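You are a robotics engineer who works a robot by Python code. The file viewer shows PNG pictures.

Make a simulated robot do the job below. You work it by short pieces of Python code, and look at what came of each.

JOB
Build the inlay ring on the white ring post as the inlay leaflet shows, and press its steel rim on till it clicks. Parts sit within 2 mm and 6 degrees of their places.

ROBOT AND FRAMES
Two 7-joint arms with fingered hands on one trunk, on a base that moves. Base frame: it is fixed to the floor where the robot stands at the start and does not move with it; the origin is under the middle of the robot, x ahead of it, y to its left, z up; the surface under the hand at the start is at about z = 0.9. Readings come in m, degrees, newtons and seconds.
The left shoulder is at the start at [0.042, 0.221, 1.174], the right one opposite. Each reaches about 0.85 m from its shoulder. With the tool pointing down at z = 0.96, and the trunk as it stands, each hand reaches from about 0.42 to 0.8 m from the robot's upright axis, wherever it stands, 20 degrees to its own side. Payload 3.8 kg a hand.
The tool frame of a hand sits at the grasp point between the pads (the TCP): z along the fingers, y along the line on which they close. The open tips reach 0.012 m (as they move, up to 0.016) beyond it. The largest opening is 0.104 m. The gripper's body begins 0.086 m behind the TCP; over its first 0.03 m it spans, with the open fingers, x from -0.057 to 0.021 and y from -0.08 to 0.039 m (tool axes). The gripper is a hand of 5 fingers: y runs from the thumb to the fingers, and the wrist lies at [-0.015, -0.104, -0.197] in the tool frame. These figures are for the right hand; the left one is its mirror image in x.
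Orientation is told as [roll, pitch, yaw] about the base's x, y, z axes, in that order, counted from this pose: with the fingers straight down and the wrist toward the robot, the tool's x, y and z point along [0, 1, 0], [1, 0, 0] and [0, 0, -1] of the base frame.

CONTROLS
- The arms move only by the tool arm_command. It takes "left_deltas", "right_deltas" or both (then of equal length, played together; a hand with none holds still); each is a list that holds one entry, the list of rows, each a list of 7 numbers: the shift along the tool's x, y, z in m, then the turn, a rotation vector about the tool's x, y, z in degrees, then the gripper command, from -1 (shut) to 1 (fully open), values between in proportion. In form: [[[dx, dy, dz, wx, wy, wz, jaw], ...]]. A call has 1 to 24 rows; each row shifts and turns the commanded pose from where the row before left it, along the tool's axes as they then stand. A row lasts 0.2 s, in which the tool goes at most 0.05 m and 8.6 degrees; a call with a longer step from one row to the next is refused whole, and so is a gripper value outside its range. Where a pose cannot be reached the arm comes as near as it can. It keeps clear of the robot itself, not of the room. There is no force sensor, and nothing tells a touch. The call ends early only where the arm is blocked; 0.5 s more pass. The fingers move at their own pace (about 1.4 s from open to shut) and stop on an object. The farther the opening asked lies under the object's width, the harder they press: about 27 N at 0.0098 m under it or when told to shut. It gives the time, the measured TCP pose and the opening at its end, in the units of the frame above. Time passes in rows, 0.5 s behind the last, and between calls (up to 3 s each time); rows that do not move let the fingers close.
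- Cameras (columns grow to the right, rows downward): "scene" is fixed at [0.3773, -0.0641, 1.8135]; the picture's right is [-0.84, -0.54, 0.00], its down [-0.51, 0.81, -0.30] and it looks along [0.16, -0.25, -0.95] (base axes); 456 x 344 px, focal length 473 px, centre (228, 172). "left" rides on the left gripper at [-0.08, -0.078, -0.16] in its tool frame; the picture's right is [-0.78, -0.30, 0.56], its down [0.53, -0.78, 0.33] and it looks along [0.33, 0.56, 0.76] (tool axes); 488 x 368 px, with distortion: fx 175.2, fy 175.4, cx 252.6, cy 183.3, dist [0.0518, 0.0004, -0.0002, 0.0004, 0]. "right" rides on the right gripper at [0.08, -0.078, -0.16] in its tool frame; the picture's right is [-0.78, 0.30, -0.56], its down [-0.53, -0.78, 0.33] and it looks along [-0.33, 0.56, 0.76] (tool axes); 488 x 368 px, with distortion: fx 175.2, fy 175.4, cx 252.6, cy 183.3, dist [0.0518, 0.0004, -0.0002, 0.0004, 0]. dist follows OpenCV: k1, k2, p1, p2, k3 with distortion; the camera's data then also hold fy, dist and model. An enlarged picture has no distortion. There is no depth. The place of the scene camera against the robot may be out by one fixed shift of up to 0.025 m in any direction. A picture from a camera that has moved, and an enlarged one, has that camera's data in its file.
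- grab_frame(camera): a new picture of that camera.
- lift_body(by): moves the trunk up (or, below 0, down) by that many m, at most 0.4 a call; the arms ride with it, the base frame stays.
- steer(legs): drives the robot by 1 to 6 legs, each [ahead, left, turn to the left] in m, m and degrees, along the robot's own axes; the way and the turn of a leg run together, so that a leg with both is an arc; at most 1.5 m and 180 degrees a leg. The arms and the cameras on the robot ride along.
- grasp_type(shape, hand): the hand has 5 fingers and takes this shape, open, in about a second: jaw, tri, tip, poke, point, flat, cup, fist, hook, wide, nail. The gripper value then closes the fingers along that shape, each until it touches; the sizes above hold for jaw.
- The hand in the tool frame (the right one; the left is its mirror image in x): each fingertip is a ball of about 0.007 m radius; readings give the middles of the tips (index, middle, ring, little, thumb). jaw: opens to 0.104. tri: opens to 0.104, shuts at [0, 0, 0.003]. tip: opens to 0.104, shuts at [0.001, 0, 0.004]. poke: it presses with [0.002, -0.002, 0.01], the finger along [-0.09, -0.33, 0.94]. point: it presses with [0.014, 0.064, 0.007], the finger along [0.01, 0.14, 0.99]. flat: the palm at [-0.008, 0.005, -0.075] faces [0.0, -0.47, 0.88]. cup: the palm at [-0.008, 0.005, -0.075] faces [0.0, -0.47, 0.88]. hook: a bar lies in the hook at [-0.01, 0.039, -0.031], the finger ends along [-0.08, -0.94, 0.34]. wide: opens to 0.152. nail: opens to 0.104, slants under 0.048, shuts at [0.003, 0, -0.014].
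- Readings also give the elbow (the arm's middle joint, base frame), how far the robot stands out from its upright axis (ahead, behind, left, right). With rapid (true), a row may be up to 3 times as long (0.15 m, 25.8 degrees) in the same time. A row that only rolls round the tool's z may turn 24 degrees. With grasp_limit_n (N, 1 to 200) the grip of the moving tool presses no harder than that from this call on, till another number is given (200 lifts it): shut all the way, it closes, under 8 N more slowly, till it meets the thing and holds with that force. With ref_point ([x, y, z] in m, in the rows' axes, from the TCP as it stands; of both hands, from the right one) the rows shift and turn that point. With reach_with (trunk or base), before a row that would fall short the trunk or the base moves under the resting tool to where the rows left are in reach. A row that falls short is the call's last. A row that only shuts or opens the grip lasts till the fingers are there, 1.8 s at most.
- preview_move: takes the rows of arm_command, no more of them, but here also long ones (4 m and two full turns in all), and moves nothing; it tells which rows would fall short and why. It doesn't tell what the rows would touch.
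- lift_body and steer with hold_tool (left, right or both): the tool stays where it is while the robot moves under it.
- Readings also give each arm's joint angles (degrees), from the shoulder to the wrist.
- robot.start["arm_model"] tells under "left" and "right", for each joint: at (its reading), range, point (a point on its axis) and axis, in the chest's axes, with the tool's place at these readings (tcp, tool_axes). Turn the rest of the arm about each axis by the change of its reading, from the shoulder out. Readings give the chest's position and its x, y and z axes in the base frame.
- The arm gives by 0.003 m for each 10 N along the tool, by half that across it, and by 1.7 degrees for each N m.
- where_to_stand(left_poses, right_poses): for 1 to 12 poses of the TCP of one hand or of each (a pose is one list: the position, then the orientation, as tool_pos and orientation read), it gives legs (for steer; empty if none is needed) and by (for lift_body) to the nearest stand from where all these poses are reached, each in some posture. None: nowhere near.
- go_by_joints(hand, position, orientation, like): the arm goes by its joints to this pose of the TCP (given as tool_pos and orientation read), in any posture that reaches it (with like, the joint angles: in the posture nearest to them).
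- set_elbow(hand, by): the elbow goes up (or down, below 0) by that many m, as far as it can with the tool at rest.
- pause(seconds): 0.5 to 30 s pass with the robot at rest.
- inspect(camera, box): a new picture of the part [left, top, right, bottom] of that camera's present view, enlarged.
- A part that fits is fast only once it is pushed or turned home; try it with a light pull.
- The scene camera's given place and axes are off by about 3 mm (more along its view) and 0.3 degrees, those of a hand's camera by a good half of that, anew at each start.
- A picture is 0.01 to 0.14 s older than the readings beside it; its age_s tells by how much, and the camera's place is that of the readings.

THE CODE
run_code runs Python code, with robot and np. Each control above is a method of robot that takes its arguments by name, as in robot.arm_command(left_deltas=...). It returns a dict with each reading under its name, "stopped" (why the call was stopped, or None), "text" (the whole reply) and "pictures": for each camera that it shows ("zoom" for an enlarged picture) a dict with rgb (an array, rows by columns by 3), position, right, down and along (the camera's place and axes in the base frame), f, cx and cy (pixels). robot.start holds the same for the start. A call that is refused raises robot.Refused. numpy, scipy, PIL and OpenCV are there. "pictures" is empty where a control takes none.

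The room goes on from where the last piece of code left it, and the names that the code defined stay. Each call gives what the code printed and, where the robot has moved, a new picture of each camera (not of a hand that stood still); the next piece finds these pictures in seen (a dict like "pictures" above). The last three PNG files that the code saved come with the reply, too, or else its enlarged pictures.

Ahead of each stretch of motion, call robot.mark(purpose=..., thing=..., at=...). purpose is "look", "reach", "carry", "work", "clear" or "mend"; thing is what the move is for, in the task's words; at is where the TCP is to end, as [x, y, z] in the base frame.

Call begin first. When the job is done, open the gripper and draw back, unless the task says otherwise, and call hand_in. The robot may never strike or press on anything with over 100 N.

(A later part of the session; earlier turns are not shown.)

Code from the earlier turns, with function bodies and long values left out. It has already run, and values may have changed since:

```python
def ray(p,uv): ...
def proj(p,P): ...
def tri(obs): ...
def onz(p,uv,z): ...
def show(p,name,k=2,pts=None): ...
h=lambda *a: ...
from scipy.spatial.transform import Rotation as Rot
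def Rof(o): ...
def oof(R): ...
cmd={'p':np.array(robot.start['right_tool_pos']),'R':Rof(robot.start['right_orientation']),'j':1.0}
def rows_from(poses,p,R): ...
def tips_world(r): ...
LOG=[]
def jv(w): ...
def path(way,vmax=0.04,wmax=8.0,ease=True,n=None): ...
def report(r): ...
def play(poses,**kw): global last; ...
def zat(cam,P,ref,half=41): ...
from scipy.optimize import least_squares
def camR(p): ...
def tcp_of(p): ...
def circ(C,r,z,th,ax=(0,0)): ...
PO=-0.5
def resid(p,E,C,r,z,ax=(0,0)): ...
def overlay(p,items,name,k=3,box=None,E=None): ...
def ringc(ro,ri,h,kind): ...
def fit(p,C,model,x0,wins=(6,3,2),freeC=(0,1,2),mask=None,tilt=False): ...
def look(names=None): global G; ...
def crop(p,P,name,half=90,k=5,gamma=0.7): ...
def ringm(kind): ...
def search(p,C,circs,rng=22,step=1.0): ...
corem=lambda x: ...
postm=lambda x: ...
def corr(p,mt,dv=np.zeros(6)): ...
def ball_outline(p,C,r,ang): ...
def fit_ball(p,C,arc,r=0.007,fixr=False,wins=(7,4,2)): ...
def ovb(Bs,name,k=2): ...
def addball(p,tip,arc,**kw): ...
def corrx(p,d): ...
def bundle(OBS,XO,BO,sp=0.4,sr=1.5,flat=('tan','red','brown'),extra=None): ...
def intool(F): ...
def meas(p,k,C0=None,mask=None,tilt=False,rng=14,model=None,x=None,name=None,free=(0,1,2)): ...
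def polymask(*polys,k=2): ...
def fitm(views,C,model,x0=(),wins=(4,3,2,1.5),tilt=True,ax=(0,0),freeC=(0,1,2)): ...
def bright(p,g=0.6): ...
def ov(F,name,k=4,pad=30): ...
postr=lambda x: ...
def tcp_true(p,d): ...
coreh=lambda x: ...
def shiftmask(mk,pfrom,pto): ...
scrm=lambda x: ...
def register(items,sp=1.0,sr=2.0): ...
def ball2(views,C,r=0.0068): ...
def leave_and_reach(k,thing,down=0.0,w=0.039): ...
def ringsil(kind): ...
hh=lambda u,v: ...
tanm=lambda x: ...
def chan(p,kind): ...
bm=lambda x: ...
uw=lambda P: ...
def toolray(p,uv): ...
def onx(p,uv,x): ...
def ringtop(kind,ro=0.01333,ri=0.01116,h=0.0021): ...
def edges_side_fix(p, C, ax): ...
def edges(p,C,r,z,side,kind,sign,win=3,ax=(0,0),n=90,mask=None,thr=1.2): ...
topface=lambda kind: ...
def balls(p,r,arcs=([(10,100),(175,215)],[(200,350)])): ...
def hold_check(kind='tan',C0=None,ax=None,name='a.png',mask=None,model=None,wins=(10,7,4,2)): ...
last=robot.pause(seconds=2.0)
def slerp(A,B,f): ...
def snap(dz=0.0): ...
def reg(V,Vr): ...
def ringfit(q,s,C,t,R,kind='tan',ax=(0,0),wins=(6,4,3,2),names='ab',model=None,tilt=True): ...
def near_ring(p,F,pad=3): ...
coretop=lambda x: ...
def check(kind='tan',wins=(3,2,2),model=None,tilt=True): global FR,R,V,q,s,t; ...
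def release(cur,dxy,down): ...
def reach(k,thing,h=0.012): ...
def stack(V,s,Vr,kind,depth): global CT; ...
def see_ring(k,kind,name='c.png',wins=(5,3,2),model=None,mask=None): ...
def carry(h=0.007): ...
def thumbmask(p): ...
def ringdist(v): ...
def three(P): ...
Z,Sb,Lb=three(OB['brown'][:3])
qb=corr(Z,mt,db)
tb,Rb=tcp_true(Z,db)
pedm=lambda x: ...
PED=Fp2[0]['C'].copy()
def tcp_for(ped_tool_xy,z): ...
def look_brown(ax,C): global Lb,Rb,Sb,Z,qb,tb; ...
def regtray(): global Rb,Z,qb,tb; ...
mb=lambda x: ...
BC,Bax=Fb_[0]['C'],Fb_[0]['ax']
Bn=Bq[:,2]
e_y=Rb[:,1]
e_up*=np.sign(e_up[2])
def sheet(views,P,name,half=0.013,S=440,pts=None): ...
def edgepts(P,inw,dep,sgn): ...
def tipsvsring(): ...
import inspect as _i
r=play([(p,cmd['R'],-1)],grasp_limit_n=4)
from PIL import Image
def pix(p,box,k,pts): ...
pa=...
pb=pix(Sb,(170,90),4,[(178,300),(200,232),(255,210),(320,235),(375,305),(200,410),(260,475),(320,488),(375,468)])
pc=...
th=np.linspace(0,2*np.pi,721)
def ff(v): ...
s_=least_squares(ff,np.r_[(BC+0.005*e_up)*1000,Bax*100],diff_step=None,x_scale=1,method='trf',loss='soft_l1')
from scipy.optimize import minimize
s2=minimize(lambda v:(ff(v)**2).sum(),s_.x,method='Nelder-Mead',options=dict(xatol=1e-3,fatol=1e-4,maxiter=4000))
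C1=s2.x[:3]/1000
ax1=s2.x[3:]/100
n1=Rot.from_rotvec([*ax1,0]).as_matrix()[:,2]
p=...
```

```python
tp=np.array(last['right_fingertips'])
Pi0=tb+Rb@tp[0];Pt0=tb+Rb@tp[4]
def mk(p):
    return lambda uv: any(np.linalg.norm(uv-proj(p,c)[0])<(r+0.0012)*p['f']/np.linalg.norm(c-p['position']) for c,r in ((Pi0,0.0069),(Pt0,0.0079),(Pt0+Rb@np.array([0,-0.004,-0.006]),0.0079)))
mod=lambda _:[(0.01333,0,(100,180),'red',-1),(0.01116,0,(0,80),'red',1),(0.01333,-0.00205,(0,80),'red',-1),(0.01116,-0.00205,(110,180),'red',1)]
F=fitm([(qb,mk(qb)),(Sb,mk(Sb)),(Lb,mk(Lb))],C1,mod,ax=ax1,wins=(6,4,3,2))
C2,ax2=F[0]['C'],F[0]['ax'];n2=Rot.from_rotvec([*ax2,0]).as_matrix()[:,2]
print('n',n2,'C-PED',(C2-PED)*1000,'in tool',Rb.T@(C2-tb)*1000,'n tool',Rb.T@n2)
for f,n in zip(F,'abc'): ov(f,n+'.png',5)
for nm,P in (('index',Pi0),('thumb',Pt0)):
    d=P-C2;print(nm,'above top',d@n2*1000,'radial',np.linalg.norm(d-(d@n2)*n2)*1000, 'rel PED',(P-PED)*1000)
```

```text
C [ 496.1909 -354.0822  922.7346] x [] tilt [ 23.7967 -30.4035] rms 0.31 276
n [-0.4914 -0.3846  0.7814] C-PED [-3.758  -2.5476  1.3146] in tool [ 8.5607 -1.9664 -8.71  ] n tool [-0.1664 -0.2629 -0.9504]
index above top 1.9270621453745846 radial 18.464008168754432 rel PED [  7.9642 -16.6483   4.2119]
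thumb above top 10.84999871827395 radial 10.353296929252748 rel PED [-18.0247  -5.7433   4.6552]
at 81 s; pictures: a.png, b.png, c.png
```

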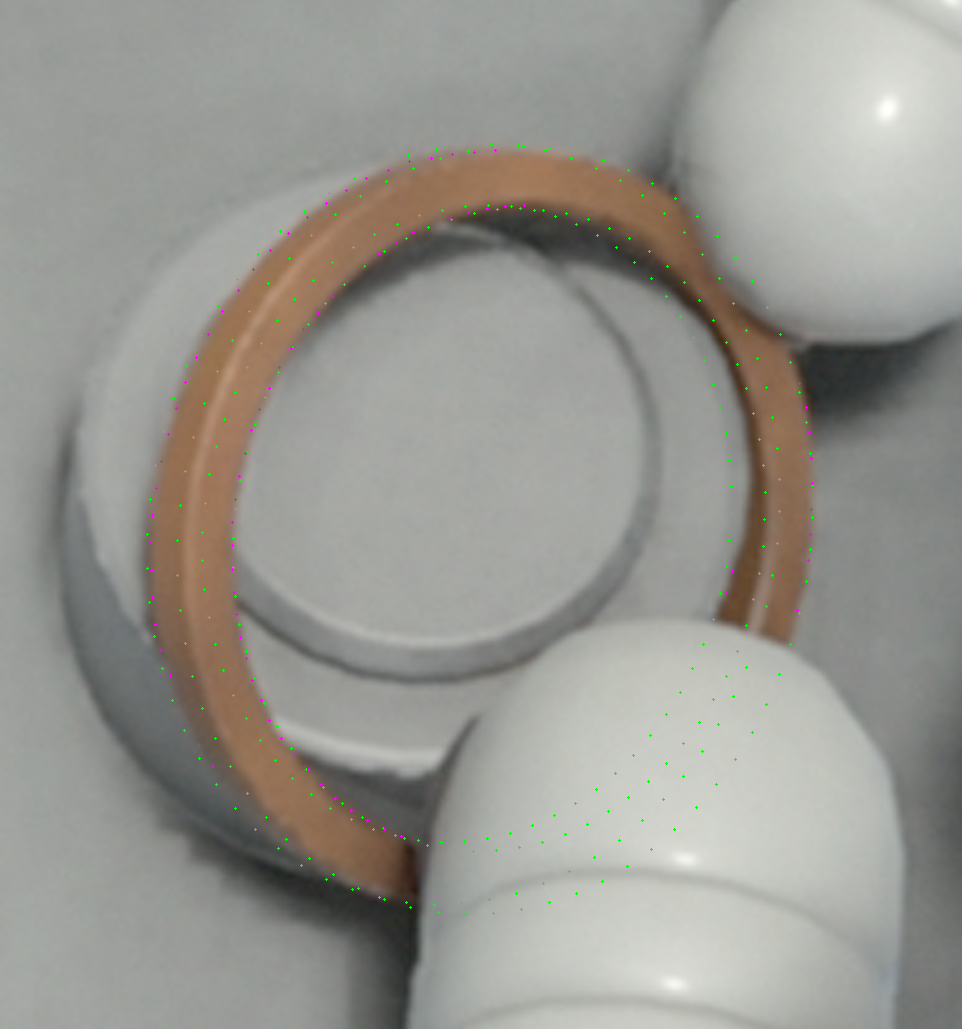

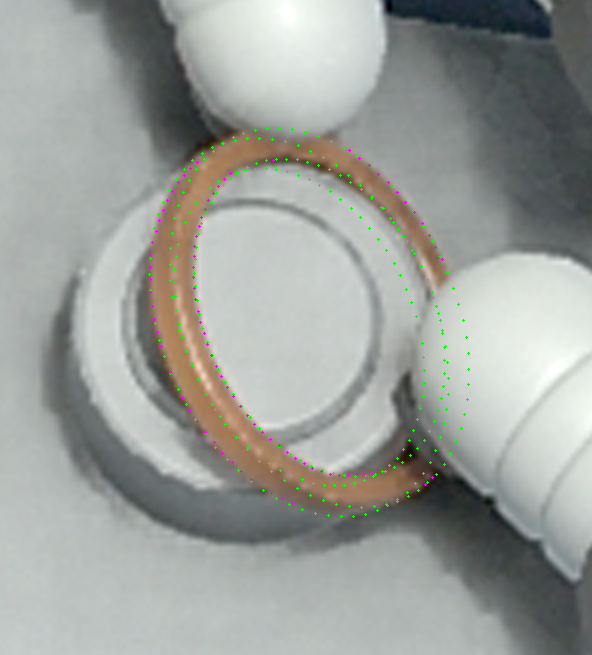

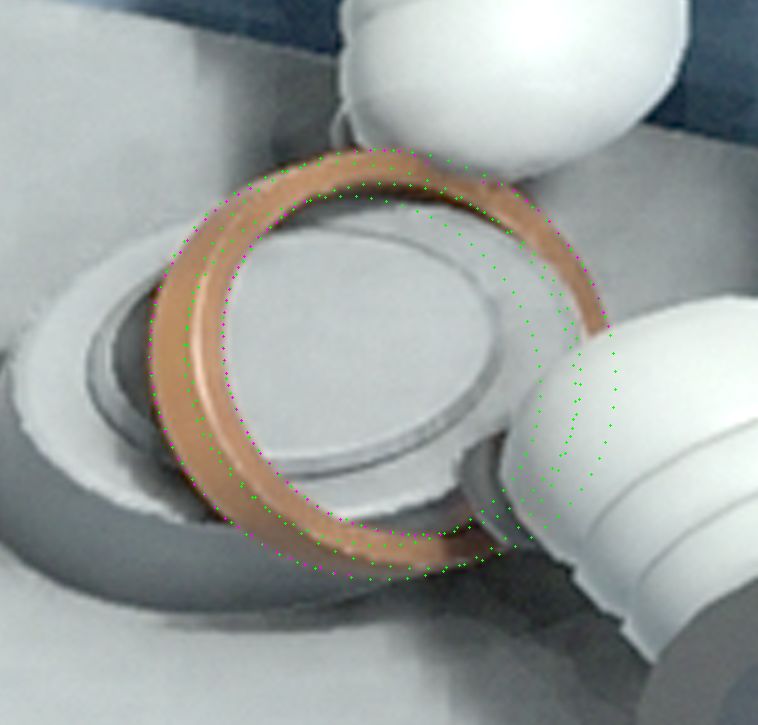

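```python
robot.mark(purpose='mend',thing='brown ring',at=[float(x) for x in cmd['p']])
r=play([(cmd['p'],cmd['R'],jv(0.034))])
look_brown(None,None)
for p,n in ((qb,'a'),(Sb,'b'),(Lb,'c')): overlay(bright(p,0.7),[(C2,0.01333,0,ax2)],n+'.png',2)
```

```text
t 82.6 stopped None pos [0.4967, -0.3575, 0.9107] ori [26.1, 0.2, -27.3] w 0.0343
 meas-cmd mm [ 0.5092 -0.0154  0.6692] cmd [ 0.4962 -0.3575  0.91  ]
 tips [[0.0014, 0.0242, -0.0141], [-0.009, -0.0039, -0.0479], [-0.025, -0.0064, -0.0581], [-0.0357, -0.0087, -0.0634], [0.0018, -0.0249, -0.0151]]
 joints [17.2, 94.0, -28.8, 117.6, 55.1, -34.4, 82.2] chest [0.0021, -0.0003, 1.1773] base [-0.0033, -0.0012, -0.0]
settled [ 0.4967 -0.3587  0.9112] [ 26.0055   0.1873 -27.1801] minus cmd [ 0.5075 -1.2214  1.1886]
view err [-0.762   1.1892 -0.4754 -0.1288 -1.2284 -0.1741] rms [(0.16, 107), (0.28, 35), (0.27, 152)]
true tcp [ 495.9363 -357.5168  910.744 ] [-0.2545 -0.0322  0.7132] pedestal in tool [11.1149  0.813  -6.4547]
at 83 s; pictures: scene, right, a.png, b.png, c.png
```

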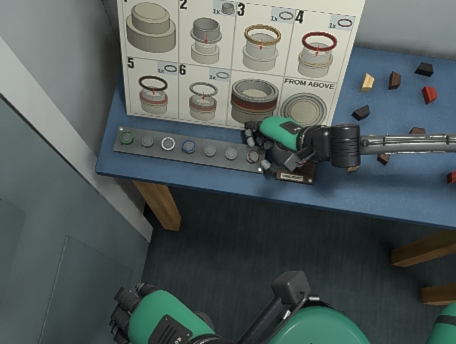

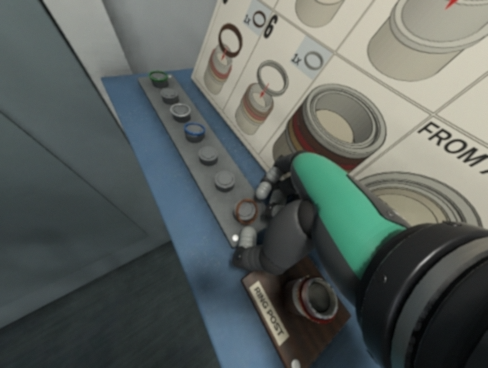

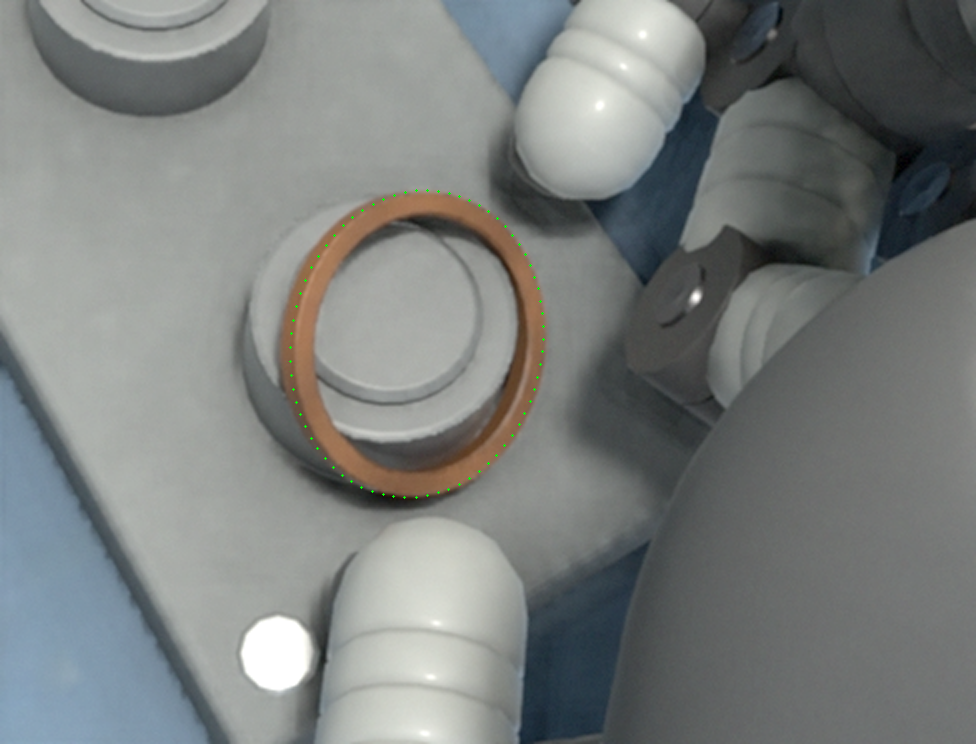

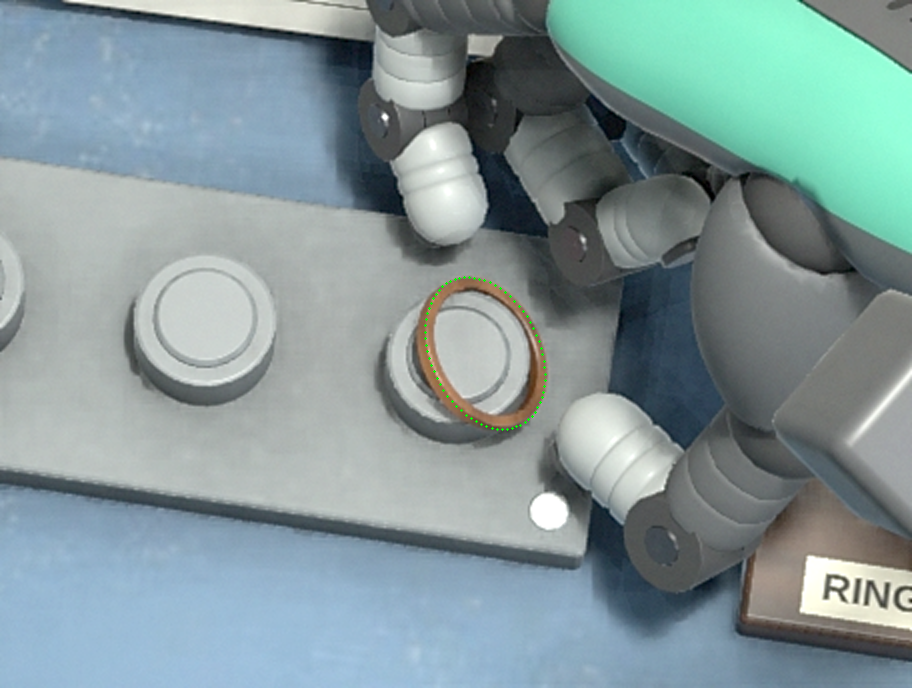

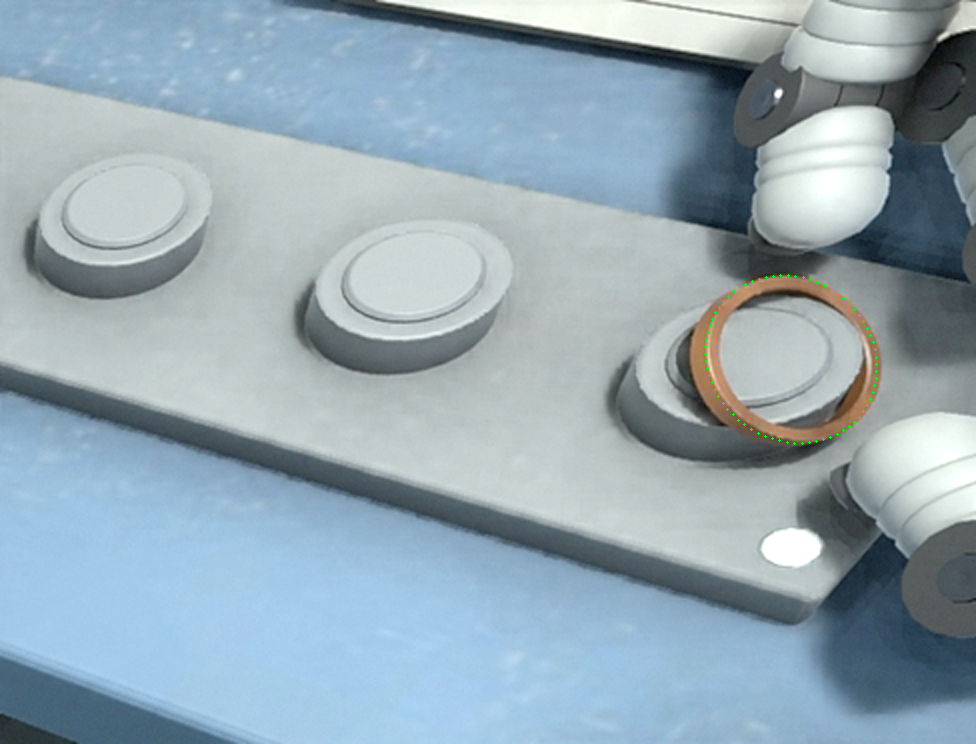

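```python
def tipmask(p,Pi,Pt,R):
    return lambda uv: any(np.linalg.norm(uv-proj(p,c)[0])<(r+0.0010)*p['f']/np.linalg.norm(c-p['position']) for c,r in ((Pi,0.0069),(Pt,0.0079),(Pt+R@np.array([0,-0.004,-0.005]),0.0079),(Pi+R@np.array([0,0.004,-0.005]),0.007)))
rmod=lambda _:[(0.01333,0,(100,180),'red',-1),(0.01116,0,(0,80),'red',1),(0.01333,-0.00205,(0,80),'red',-1)]
def fitbrown(C,ax,wins=(6,4,3,2),show=True):
    global BC,Bax,Bn,e_y,e_up,BM
    tp=np.array(last['right_fingertips']);Pi=tb+Rb@tp[0];Pt=tb+Rb@tp[4]
    F=fitm([(p,tipmask(p,Pi,Pt,Rb)) for p in (qb,Sb,Lb)],C,rmod,ax=ax,wins=wins)
    BC,Bax=F[0]['C'],F[0]['ax'];Bn=Rot.from_rotvec([*Bax,0]).as_matrix()[:,2];BM=BC-0.00105*Bn
    print('n',Bn,'lean',np.degrees(np.arccos(Bn[2])),'mid-PED',(BM-PED)*1000,'mid in tool',Rb.T@(BM-tb)*1000,'n tool',Rb.T@Bn)
    if show:
        for f,n in zip(F,'abc'): ov(f,n+'.png',4)
    return F
F=fitbrown(C2,ax2)
e_y=np.cross(Bn,[0,0,1]);e_y/=np.linalg.norm(e_y);e_y*=np.sign(e_y[0]);e_up=np.cross(Bn,e_y);e_up*=np.sign(e_up[2])
print(e_y,e_up,np.degrees(np.arctan2(e_y[1],e_y[0])))
tp=np.array(last['right_fingertips'])
Pi,Bi=ball2([(qb,[(10,100),(130,215)]),(Sb,[(-10,170)]),(Lb,[(0,80),(150,190)])],tb+Rb@tp[0],0.0069)
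Pt,Bt=ball2([(qb,[(200,360)]),(Sb,[(150,310)]),(Lb,[(170,290)])],tb+Rb@tp[4],0.0077)
print('balls in tool',Rb.T@(Pi-tb)*1000,Rb.T@(Pt-tb)*1000,tp[[0,4]]*1000)
for c,r in LOG:
    if r.get('right_shape')=='nail' and r['right_width']>0.012: print(r['time_s'],round((c['j']+1)*52,1),r['right_width'],np.array(r['right_fingertips'])[[0,4]].ravel()*1000)
print([ (r['time_s'],r['right_shape'],round((c['j']+1)*52,1),r['right_width'],np.round(r['right_tool_pos'],3).tolist()) for c,r in LOG if r.get('right_shape')!='nail'])
```

```text
C [ 496.2095 -354.2606  922.7434] x [] tilt [ 23.3274 -28.6027] rms 0.28 351
n [-0.4654 -0.3796  0.7996] lean 36.90908752817559 mid-PED [-3.2507 -2.3275  0.4838] mid in tool [ 8.1305 -1.016  -8.4463] n tool [-0.1438 -0.2422 -0.9595]
[ 0.632 -0.775 -0.   ] [0.6196 0.5054 0.6005] -50.80051859076556
r [np.float64(6.83), np.float64(6.82), np.float64(6.82)] rms [np.float64(0.72), np.float64(0.19), np.float64(0.35)] [np.float64(0.06), np.float64(0.05), np.float64(0.09)]
r [np.float64(7.67), np.float64(7.89), np.float64(7.6)] rms [np.float64(0.43), np.float64(0.37), np.float64(0.36)] [np.float64(0.16), np.float64(0.24), np.float64(0.17)]
balls in tool [  1.8666  24.2476 -14.2933] [  2.4714 -25.2381 -16.179 ] [[  1.4  24.2 -14.1]
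 [  1.8 -24.9 -15.1]]
28.8 40.0 0.0406 [  2.6  25.6 -14.6   2.2 -27.1 -16.1]
30.4 34.0 0.0351 [  2.6  23.3 -13.6   0.9 -24.8 -15.5]
31.7 0 0.0206 [  2.4  17.  -13.1   1.8 -20.2 -15.4]
33.1 0 0.0206 [  3.3  17.4 -12.7   1.6 -19.5 -15.2]
38.4 0 0.0206 [  3.3  17.4 -12.7   1.6 -19.5 -15.2]
39.7 0 0.0206 [  3.3  17.4 -12.7   1.6 -19.5 -15.2]
40.2 0 0.0206 [  3.3  17.4 -12.7   1.6 -19.5 -15.2]
41.6 0 0.0206 [  3.3  17.4 -12.7   1.6 -19.5 -15.2]
42.6 0 0.0206 [  3.3  17.4 -12.7   1.6 -19.5 -15.2]
44.7 34.0 0.0335 [  1.6  24.  -12.9   1.  -25.6 -15.7]
46.4 34.0 0.0335 [  1.6  24.  -12.9   1.  -25.6 -15.7]
47.2 34.0 0.0335 [  1.6  24.  -12.9   1.  -25.6 -15.7]
48.9 0 0.0195 [  3.1  17.3 -12.7   1.9 -20.3 -14.8]
50.2 0 0.0186 [  2.7  15.7 -13.4   2.9 -20.1 -14.4]
52.4 0.0 0.0183 [  2.7  15.7 -13.4   2.9 -20.1 -14.4]
53.4 0 0.0183 [  2.7  15.7 -13.4   2.9 -20.1 -14.4]
54.8 0 0.0183 [  2.7  15.7 -13.4   2.9 -20.1 -14.4]
56.9 34.0 0.0349 [  2.   23.7 -13.8   0.8 -25.8 -15.2]
58.3 34.0 0.0349 [  2.   23.7 -13.8   0.8 -25.8 -15.2]
59.2 34.0 0.0349 [  2.   23.7 -13.8   0.8 -25.8 -15.2]
69.6 34.0 0.0336 [  1.6  23.6 -13.8   2.  -25.2 -15. ]
71.5 34.0 0.0336 [  2.2  23.8 -13.4   2.  -25.2 -15. ]
73.1 23.5 0.0226 [  3.3  16.7 -13.4   3.  -18.7 -13.9]
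73.8 34.0 0.0339 [  2.   23.8 -14.4   2.1 -24.7 -15.2]
75.6 34.0 0.0336 [  2.   23.8 -14.4   2.1 -24.7 -15.2]
76.1 34.0 0.0336 [  2.   23.8 -14.4   2.1 -24.7 -15.2]
81.1 0 0.0156 [  3.4  14.9 -14.5   1.6 -13.2 -15.8]
82.6 34.0 0.0343 [  1.4  24.2 -14.1   1.8 -24.9 -15.1]
[(3.0, 'tri', 50.0, 0.0496, [0.462, -0.373, 1.05]), (4.5, 'tri', 36.0, 0.034, [0.577, -0.315, 0.976]), (5.8, 'tri', 36.0, 0.0355, [0.582, -0.317, 0.936]), (7.9, 'tri', 0, 0.0173, [0.58, -0.315, 0.937]), (10.7, 'tri', 0, 0.0157, [0.417, -0.386, 0.995]), (11.9, 'tri', 0, 0.0171, [0.416, -0.385, 0.967]), (13.6, 'tri', 0, 0.0172, [0.417, -0.385, 0.961]), (15.8, 'tri', 39.0, 0.0393, [0.415, -0.384, 0.976]), (18.6, 'tri', np.float64(39.0), 0.0395, [0.696, -0.265, 0.943]), (19.7, 'tri', np.float64(36.0), 0.0369, [0.698, -0.265, 0.925]), (21.4, 'tri', 0, 0.0192, [0.699, -0.265, 0.927]), (25.3, 'tri', 0, 0.0001, [0.416, -0.386, 0.978])]
at 83 s; pictures: a.png, b.png, c.png
```

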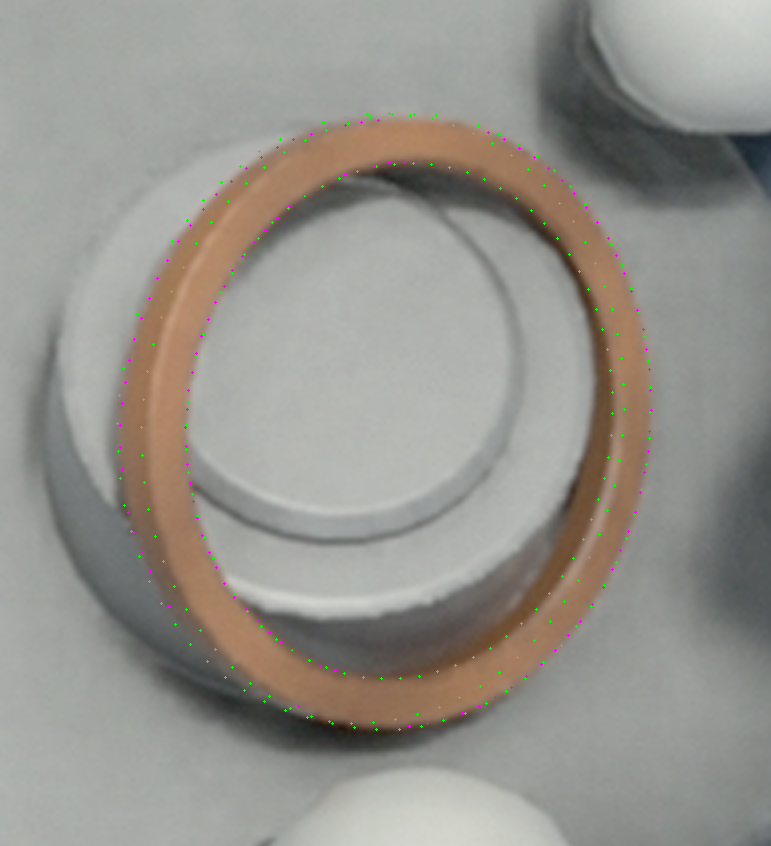

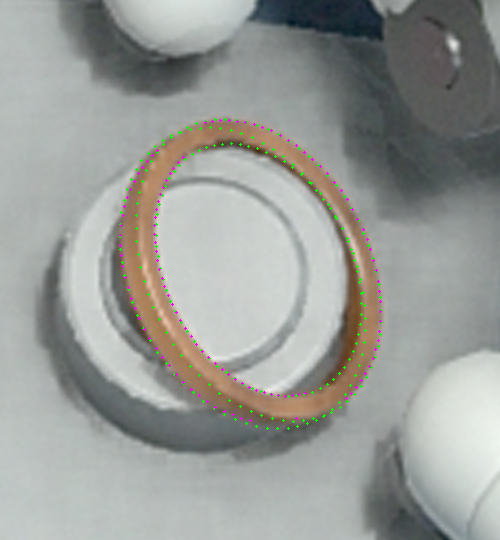

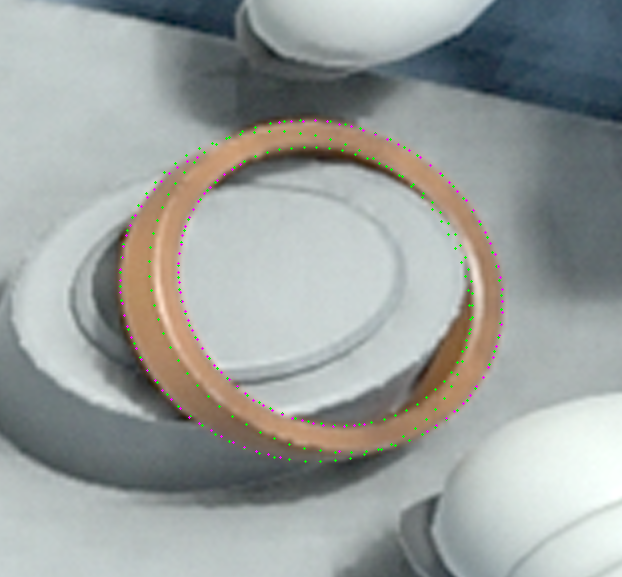

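```python
def Rpin(ey,rho):
    u=np.array([0,41.7,1.8]);u/=np.linalg.norm(u);x=np.array([1.,0,0]);T=np.stack([x,u,np.cross(x,u)],1)
    h=np.cross([0,0,1],ey);X=np.cos(np.radians(rho))*h+np.sin(np.radians(rho))*np.array([0,0,1.]);W=np.stack([X,ey,np.cross(X,ey)],1)
    return W@T.T
BP=np.array([0.0022,-0.00022,-0.0147])
Q2=Rpin(e_y,18);print(oof(Q2),Q2)
goal=BM-Q2@BP-np.array([0,0,0.0005])
Qm=slerp(cmd['R'],Q2,0.7) if _i.signature(slerp).parameters.__len__()==3 else None
c0=cmd['p']+cmd['R']@BP;cm=c0+0.8*(BM-c0);cm[2]=c0[2]-0.001
ps=path([(cm-Qm@BP,Qm,jv(0.034)),(goal,Q2,jv(0.031))],vmax=0.004,wmax=5)
for p,R,j in ps:
    w=(j+1)*52;Pi_=p+R@np.array([2,w/2+7.0,-14.2])/1000;Pt_=p+R@np.array([2.2,-w/2-8.2,-15.9])/1000
    X=circ(BM,0.01333,0,th,Bax)
    print(np.round([np.linalg.norm(X-Pi_,axis=1).min()*1000-6.9,np.linalg.norm(X-Pt_,axis=1).min()*1000-7.7,Pi_[2]*1000,Pt_[2]*1000],1))
pv=robot.preview_move(right_deltas=[rows_from(ps,cmd['p'],cmd['R'])]);print(pv['text'])
```

```text
[ 18.0157  -2.3506 -51.5647] [[ 0.737   0.6211  0.2665]
 [ 0.6011 -0.7827  0.1617]
 [ 0.309   0.041  -0.9502]]
[  6.2   7.5 923.6 925.2]
[  5.9   6.1 923.5 924.9]
[  5.6   4.9 923.3 924.5]
[  5.1   4.1 923.3 924.1]
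[  4.2   3.5 922.9 923.3]
[  3.    2.7 922.1 922.1]
[  2.5   2.5 921.8 921.6]
every row is in reach
right fingertips at the last pose, as now bent (base frame): [[0.512, -0.372, 0.923], [0.477, -0.362, 0.951], [0.462, -0.372, 0.956], [0.451, -0.378, 0.957], [0.481, -0.334, 0.922]]
at 83 s; pictures: scene
```

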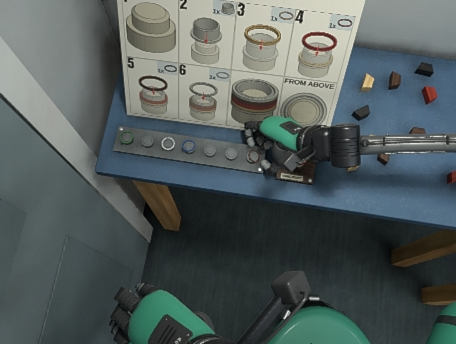

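```python
robot.mark(purpose='mend',thing='brown ring',at=[float(x) for x in goal])
r=play(ps)
look_brown(None,None)
F=fitbrown(BC,Bax,wins=(4,3,2),show=False)
for p,n in ((qb,'a'),(Sb,'b'),(Lb,'c')): overlay(bright(p,0.7),[(BC,0.01333,0,Bax)],n+'.png',2)
```

```text
t 84.5 stopped None pos [0.4987, -0.3523, 0.9088] ori [18.1, -2.4, -51.4] w 0.0306
 meas-cmd mm [-0.431   0.6796  2.0346] cmd [ 0.4991 -0.353   0.9068]
 tips [[0.0024, 0.0221, -0.0138], [-0.009, -0.0039, -0.0479], [-0.0241, -0.0067, -0.0556], [-0.0365, -0.0075, -0.0617], [0.0013, -0.0229, -0.0153]]
 joints [25.0, 73.4, -28.2, 122.6, 31.4, -76.9, 100.7] chest [0.002, -0.0003, 1.1773] base [-0.0033, -0.0012, -0.0]
settled [ 0.4996 -0.3535  0.9068] [ 18.1475  -2.1803 -51.4218] minus cmd [ 0.4203 -0.5569  0.0606]
view err [-0.9059  0.3093  1.4226 -0.8132 -0.9856  0.2653] rms [(0.17, 96), (nan, 0), (0.27, 146)]
true tcp [ 498.6455 -353.2272  908.2486] [-0.4856 -0.2476  1.4832] pedestal in tool [  6.08     0.0081 -11.8778]
C [ 496.2866 -354.4049  922.5069] x [] tilt [ 23.2109 -28.6238] rms 0.38 303
n [-0.4658 -0.3777  0.8002] lean 36.85197842117298 mid-PED [-3.1732 -2.4737  0.2467] mid in tool [  2.3347  -0.0282 -13.3678] n tool [-0.3207  0.0361 -0.9465]
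at 85 s; pictures: scene, right, a.png, b.png, c.png
```

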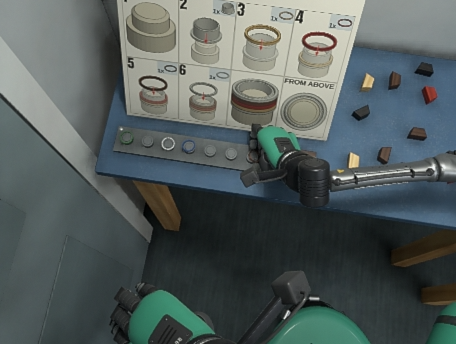

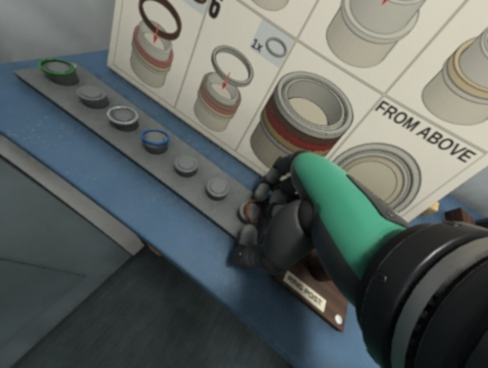

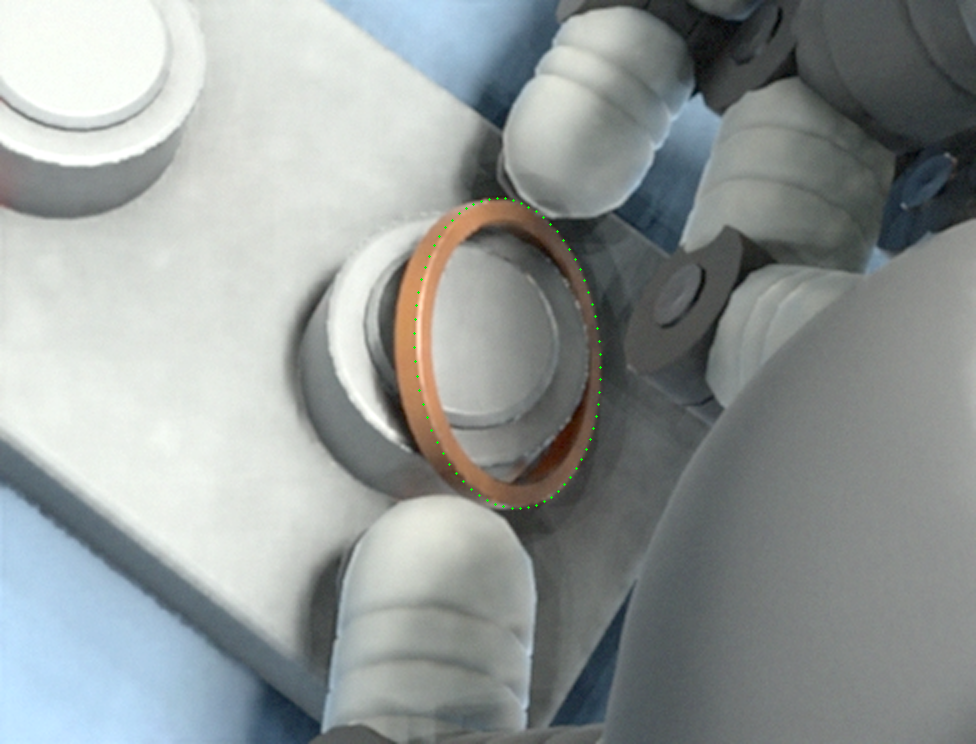

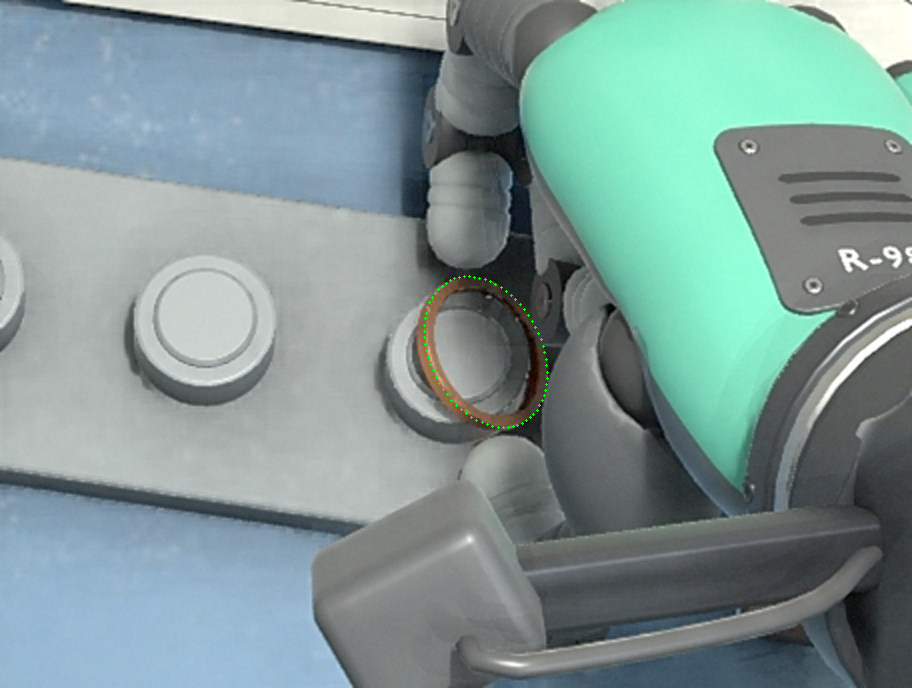

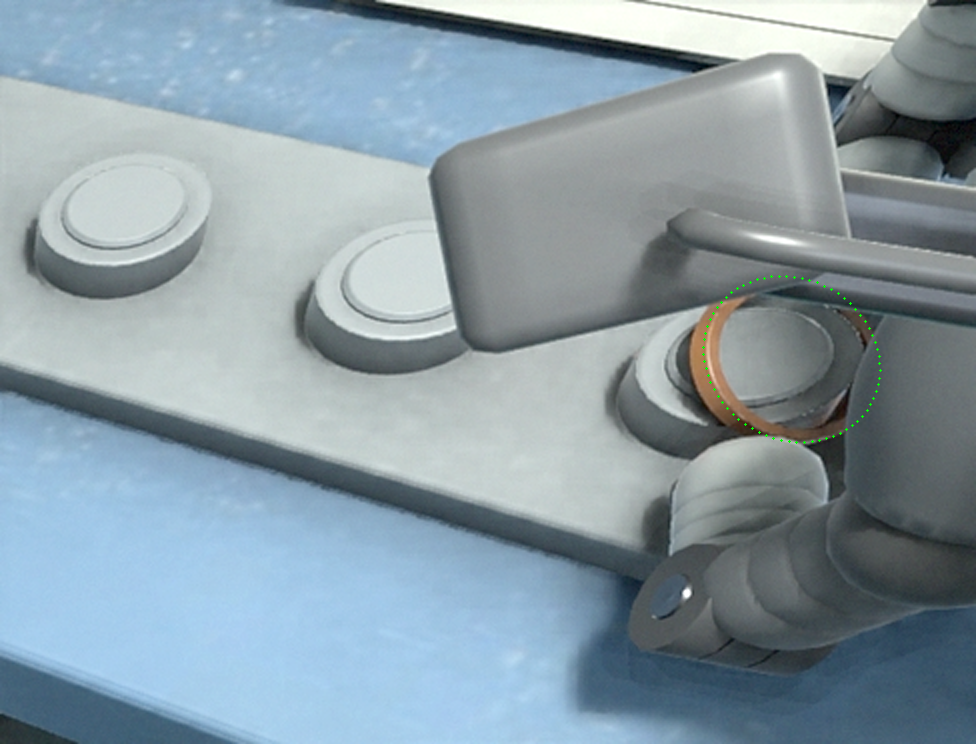

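```python
BC0=np.array([496.2095,-354.2606,922.7434])/1000;Bax0=np.radians([23.3274,-28.6027])
tp=np.array(last['right_fingertips'])
Pi,Bi=ball2([(qb,[(10,100),(150,215)]),(Sb,[(10,170)])],tb+Rb@tp[0],0.0069)
Pt,Bt=ball2([(qb,[(200,360)]),(Sb,[(190,290)]),(Lb,[(190,330)])],tb+Rb@tp[4],0.0077)
print('balls in tool',Rb.T@(Pi-tb)*1000,Rb.T@(Pt-tb)*1000)
for nm,P in (('index',Pi),('thumb',Pt),('index by tool',tb+Rb@np.array([2.0,22.3,-14.1])/1000),('thumb by tool',tb+Rb@np.array([2.3,-23.4,-15.9])/1000)):
    for M in (BM,BC0-0.00105*Bn): print(nm,'(uphill, along, above mid)',np.round([(P-M)@e_up*1000,(P-M)@e_y*1000,(P-M)@Bn*1000],2))
```

```text
r [np.float64(6.94), np.float64(6.89)] rms [np.float64(0.38), np.float64(0.35)] [np.float64(0.01), np.float64(0.01)]
r [np.float64(7.71), np.float64(7.4), np.float64(7.63)] rms [np.float64(0.36), np.float64(0.34), np.float64(0.37)] [np.float64(0.14), np.float64(0.16), np.float64(0.08)]
balls in tool [  2.6156  21.8019 -14.7122] [  2.137  -22.8436 -16.0443]
index (uphill, along, above mid) [ 1.03 21.76  1.97]
index (uphill, along, above mid) [ 0.86 21.92  1.8 ]
thumb (uphill, along, above mid) [  0.33 -22.9    1.77]
thumb (uphill, along, above mid) [  0.16 -22.74   1.6 ]
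index by tool (uphill, along, above mid) [ 0.26 22.28  1.61]
index by tool (uphill, along, above mid) [ 0.09 22.44  1.44]
thumb by tool (uphill, along, above mid) [  0.43 -23.46   1.56]
thumb by tool (uphill, along, above mid) [  0.26 -23.29   1.39]
at 85 s; pictures: none, as the robot has not moved
```

```python
d=-0.0016*Bn-0.0004*e_up
robot.mark(purpose='mend',thing='brown ring',at=[float(x) for x in cmd['p']+d])
r=play([(cmd['p']+d/2,cmd['R'],cmd['j']),(cmd['p']+d,cmd['R'],cmd['j'])])
def padcheck():
    look_brown(None,None)
    F=fitbrown(BC,Bax,wins=(4,3,2),show=False)
    tp=np.array(last['right_fingertips'])
    Pi,Bi=ball2([(qb,[(10,100),(150,215)]),(Sb,[(10,170)])],tb+Rb@tp[0],0.0069)
    Pt,Bt=ball2([(qb,[(200,360)]),(Sb,[(190,290)]),(Lb,[(190,330)])],tb+Rb@tp[4],0.0077)
    print('balls in tool',Rb.T@(Pi-tb)*1000,Rb.T@(Pt-tb)*1000)
    for nm,P in (('index',Pi),('thumb',Pt)):
        for M in (BM,BC0-0.00105*Bn): print(nm,'(uphill, along, above mid)',np.round([(P-M)@e_up*1000,(P-M)@e_y*1000,(P-M)@Bn*1000],2))
    for p,n in ((qb,'a'),(Sb,'b'),(Lb,'c')): overlay(bright(p,0.7),[(BC,0.01333,0,Bax)],n+'.png',2)
padcheck()
```

```text
t 85.1 stopped None pos [0.4991, -0.3521, 0.9069] ori [18.0, -2.3, -51.3] w 0.0304
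 meas-cmd mm [-0.5285  0.4774  1.6551] cmd [ 0.4996 -0.3526  0.9052]
 tips [[0.0018, 0.0219, -0.0136], [-0.009, -0.0039, -0.0479], [-0.0241, -0.0067, -0.0556], [-0.0365, -0.0075, -0.0617], [0.0019, -0.0237, -0.0146]]
 joints [25.2, 72.9, -28.4, 122.3, 31.1, -76.9, 100.5] chest [0.0022, -0.0003, 1.1773] base [-0.0033, -0.0012, -0.0]
settled [ 0.5001 -0.3543  0.9066] [ 18.0755  -2.1458 -51.2893] minus cmd [ 0.476  -1.7414  1.364 ]
view err [-0.3333  1.8283  0.3233 -0.9337 -1.0363 -0.7143] rms [(0.22, 96), (nan, 0), (0.26, 148)]
true tcp [ 499.7713 -352.4905  906.9322] [0.1427 0.0868 1.6873] pedestal in tool [  5.2021  -0.0725 -13.5563]
C [ 496.2827 -354.3763  922.7015] x [] tilt [ 23.1919 -28.6231] rms 0.4 287
n [-0.4659 -0.3775  0.8003] lean 36.839450804915515 mid-PED [-3.1771 -2.4454  0.4411] mid in tool [  1.5295  -0.1311 -15.2227] n tool [-0.3217  0.0347 -0.9462]
r [np.float64(6.94), np.float64(6.82)] rms [np.float64(0.31), np.float64(0.36)] [np.float64(0.01), np.float64(0.01)]
r [np.float64(7.71), np.float64(7.47), np.float64(7.66)] rms [np.float64(0.33), np.float64(0.28), np.float64(0.4)] [np.float64(0.16), np.float64(0.17), np.float64(0.1)]
balls in tool [  2.7077  21.7336 -14.7686] [  1.9752 -23.0852 -15.537 ]
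index (uphill, along, above mid) [ 1.32 21.86 -0.05]
index (uphill, along, above mid) [ 1.28 22.   -0.07]
thumb (uphill, along, above mid) [  0.16 -22.95  -0.64]
thumb (uphill, along, above mid) [  0.12 -22.81  -0.67]
at 85 s; pictures: scene, a.png, b.png, c.png
```

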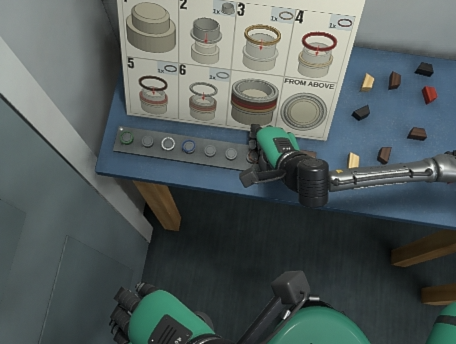

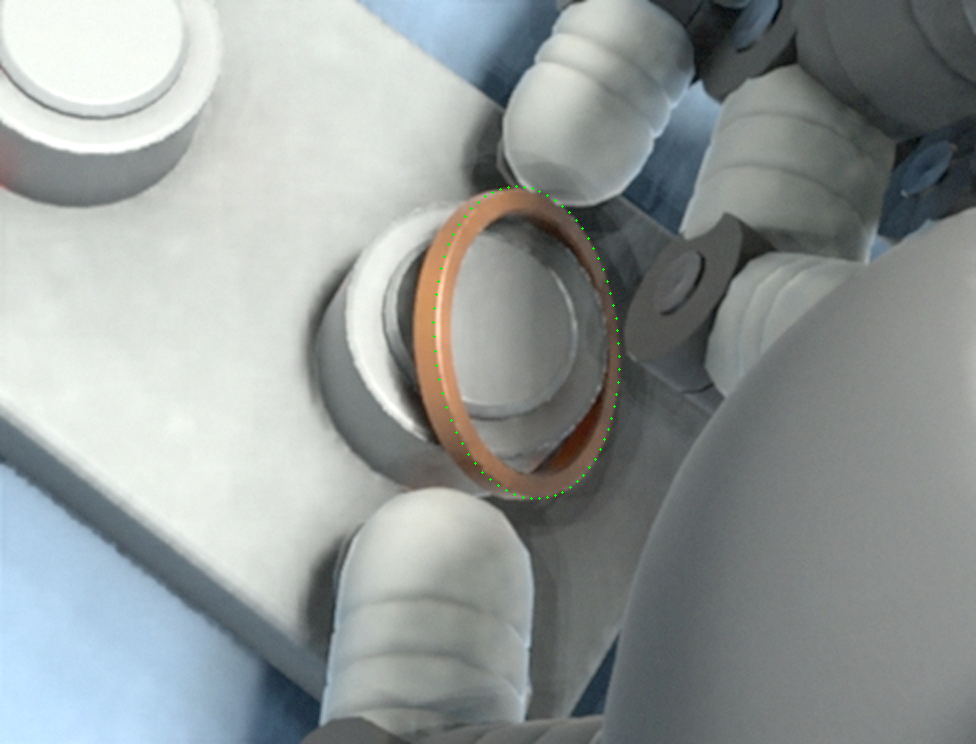

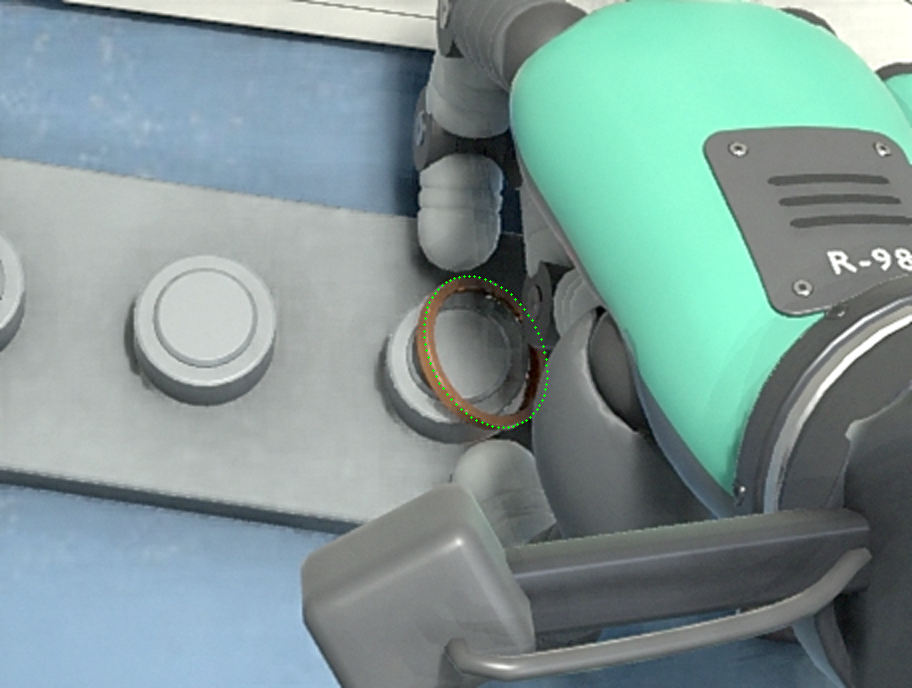

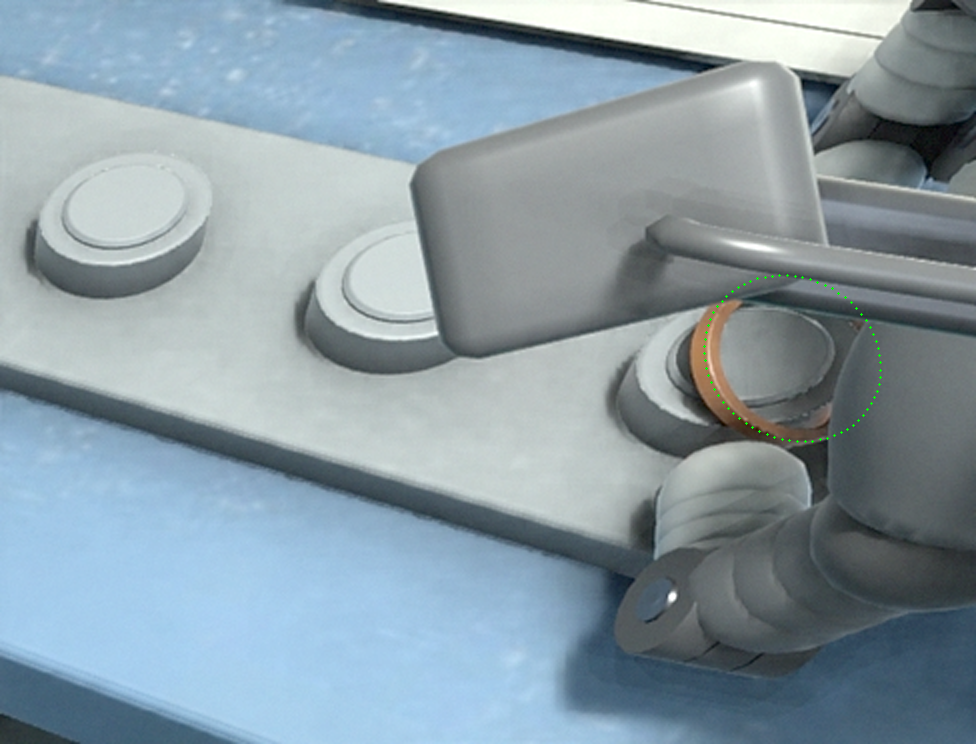

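```python
d=np.array([-0.0004,-0.0003,0.0])
robot.mark(purpose='mend',thing='brown ring',at=[float(x) for x in cmd['p']+d])
p=cmd['p']+d;Q=cmd['R']
r=play([(p,Q,cmd['j']),(p,Q,jv(0.0277)),(p,Q,jv(0.0277)),(p,Q,-1)],grasp_limit_n=2)
padcheck()
```

```text
t 86.6 stopped None pos [0.499, -0.3523, 0.907] ori [18.0, -2.3, -51.3] w 0.023
 meas-cmd mm [-0.2285  0.5774  1.7551] cmd [ 0.4992 -0.3529  0.9052]
 tips [[0.0036, 0.0195, -0.0139], [-0.0096, -0.0038, -0.05], [-0.0251, -0.0059, -0.0566], [-0.0351, -0.0081, -0.0632], [0.0022, -0.0199, -0.015]]
 joints [25.2, 73.0, -28.4, 122.3, 31.1, -76.9, 100.5] chest [0.0022, -0.0003, 1.1773] base [-0.0033, -0.0012, -0.0]
settled [ 0.5001 -0.3545  0.9066] [ 18.067   -2.1458 -51.302 ] minus cmd [ 0.8369 -1.6647  1.368 ]
view err [-0.3478  1.7671  0.3327 -0.7391 -1.2932 -0.6088] rms [(0.21, 98), (nan, 0), (0.26, 146)]
true tcp [ 499.7176 -352.775   906.9456] [0.4891 0.1024 1.7007] pedestal in tool [  5.4112  -0.2615 -13.4814]
C [ 496.0482 -354.445   922.4269] x [] tilt [ 24.4962 -31.2813] rms 0.28 236
n [-0.5032 -0.3941  0.769 ] lean 39.73135539331566 mid-PED [-3.3723 -2.4966  0.1994] mid in tool [  1.4895  -0.4109 -14.9792] n tool [-0.3687  0.0232 -0.9292]
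r [np.float64(6.97), np.float64(6.86)] rms [np.float64(0.63), np.float64(0.44)] [np.float64(0.01), np.float64(0.01)]
r [np.float64(7.72), np.float64(7.08), np.float64(7.66)] rms [np.float64(0.36), np.float64(0.25), np.float64(0.25)] [np.float64(0.31), np.float64(0.28), np.float64(0.04)]
balls in tool [  3.4209  17.9804 -15.3683] [  1.9801 -19.1609 -14.4704]
index (uphill, along, above mid) [ 2.24 18.36  0.08]
index (uphill, along, above mid) [ 1.86 18.4  -0.01]
thumb (uphill, along, above mid) [  0.   -18.72  -1.09]
thumb (uphill, along, above mid) [ -0.38 -18.68  -1.18]
at 87 s; pictures: scene, right, a.png, b.png, c.png
```

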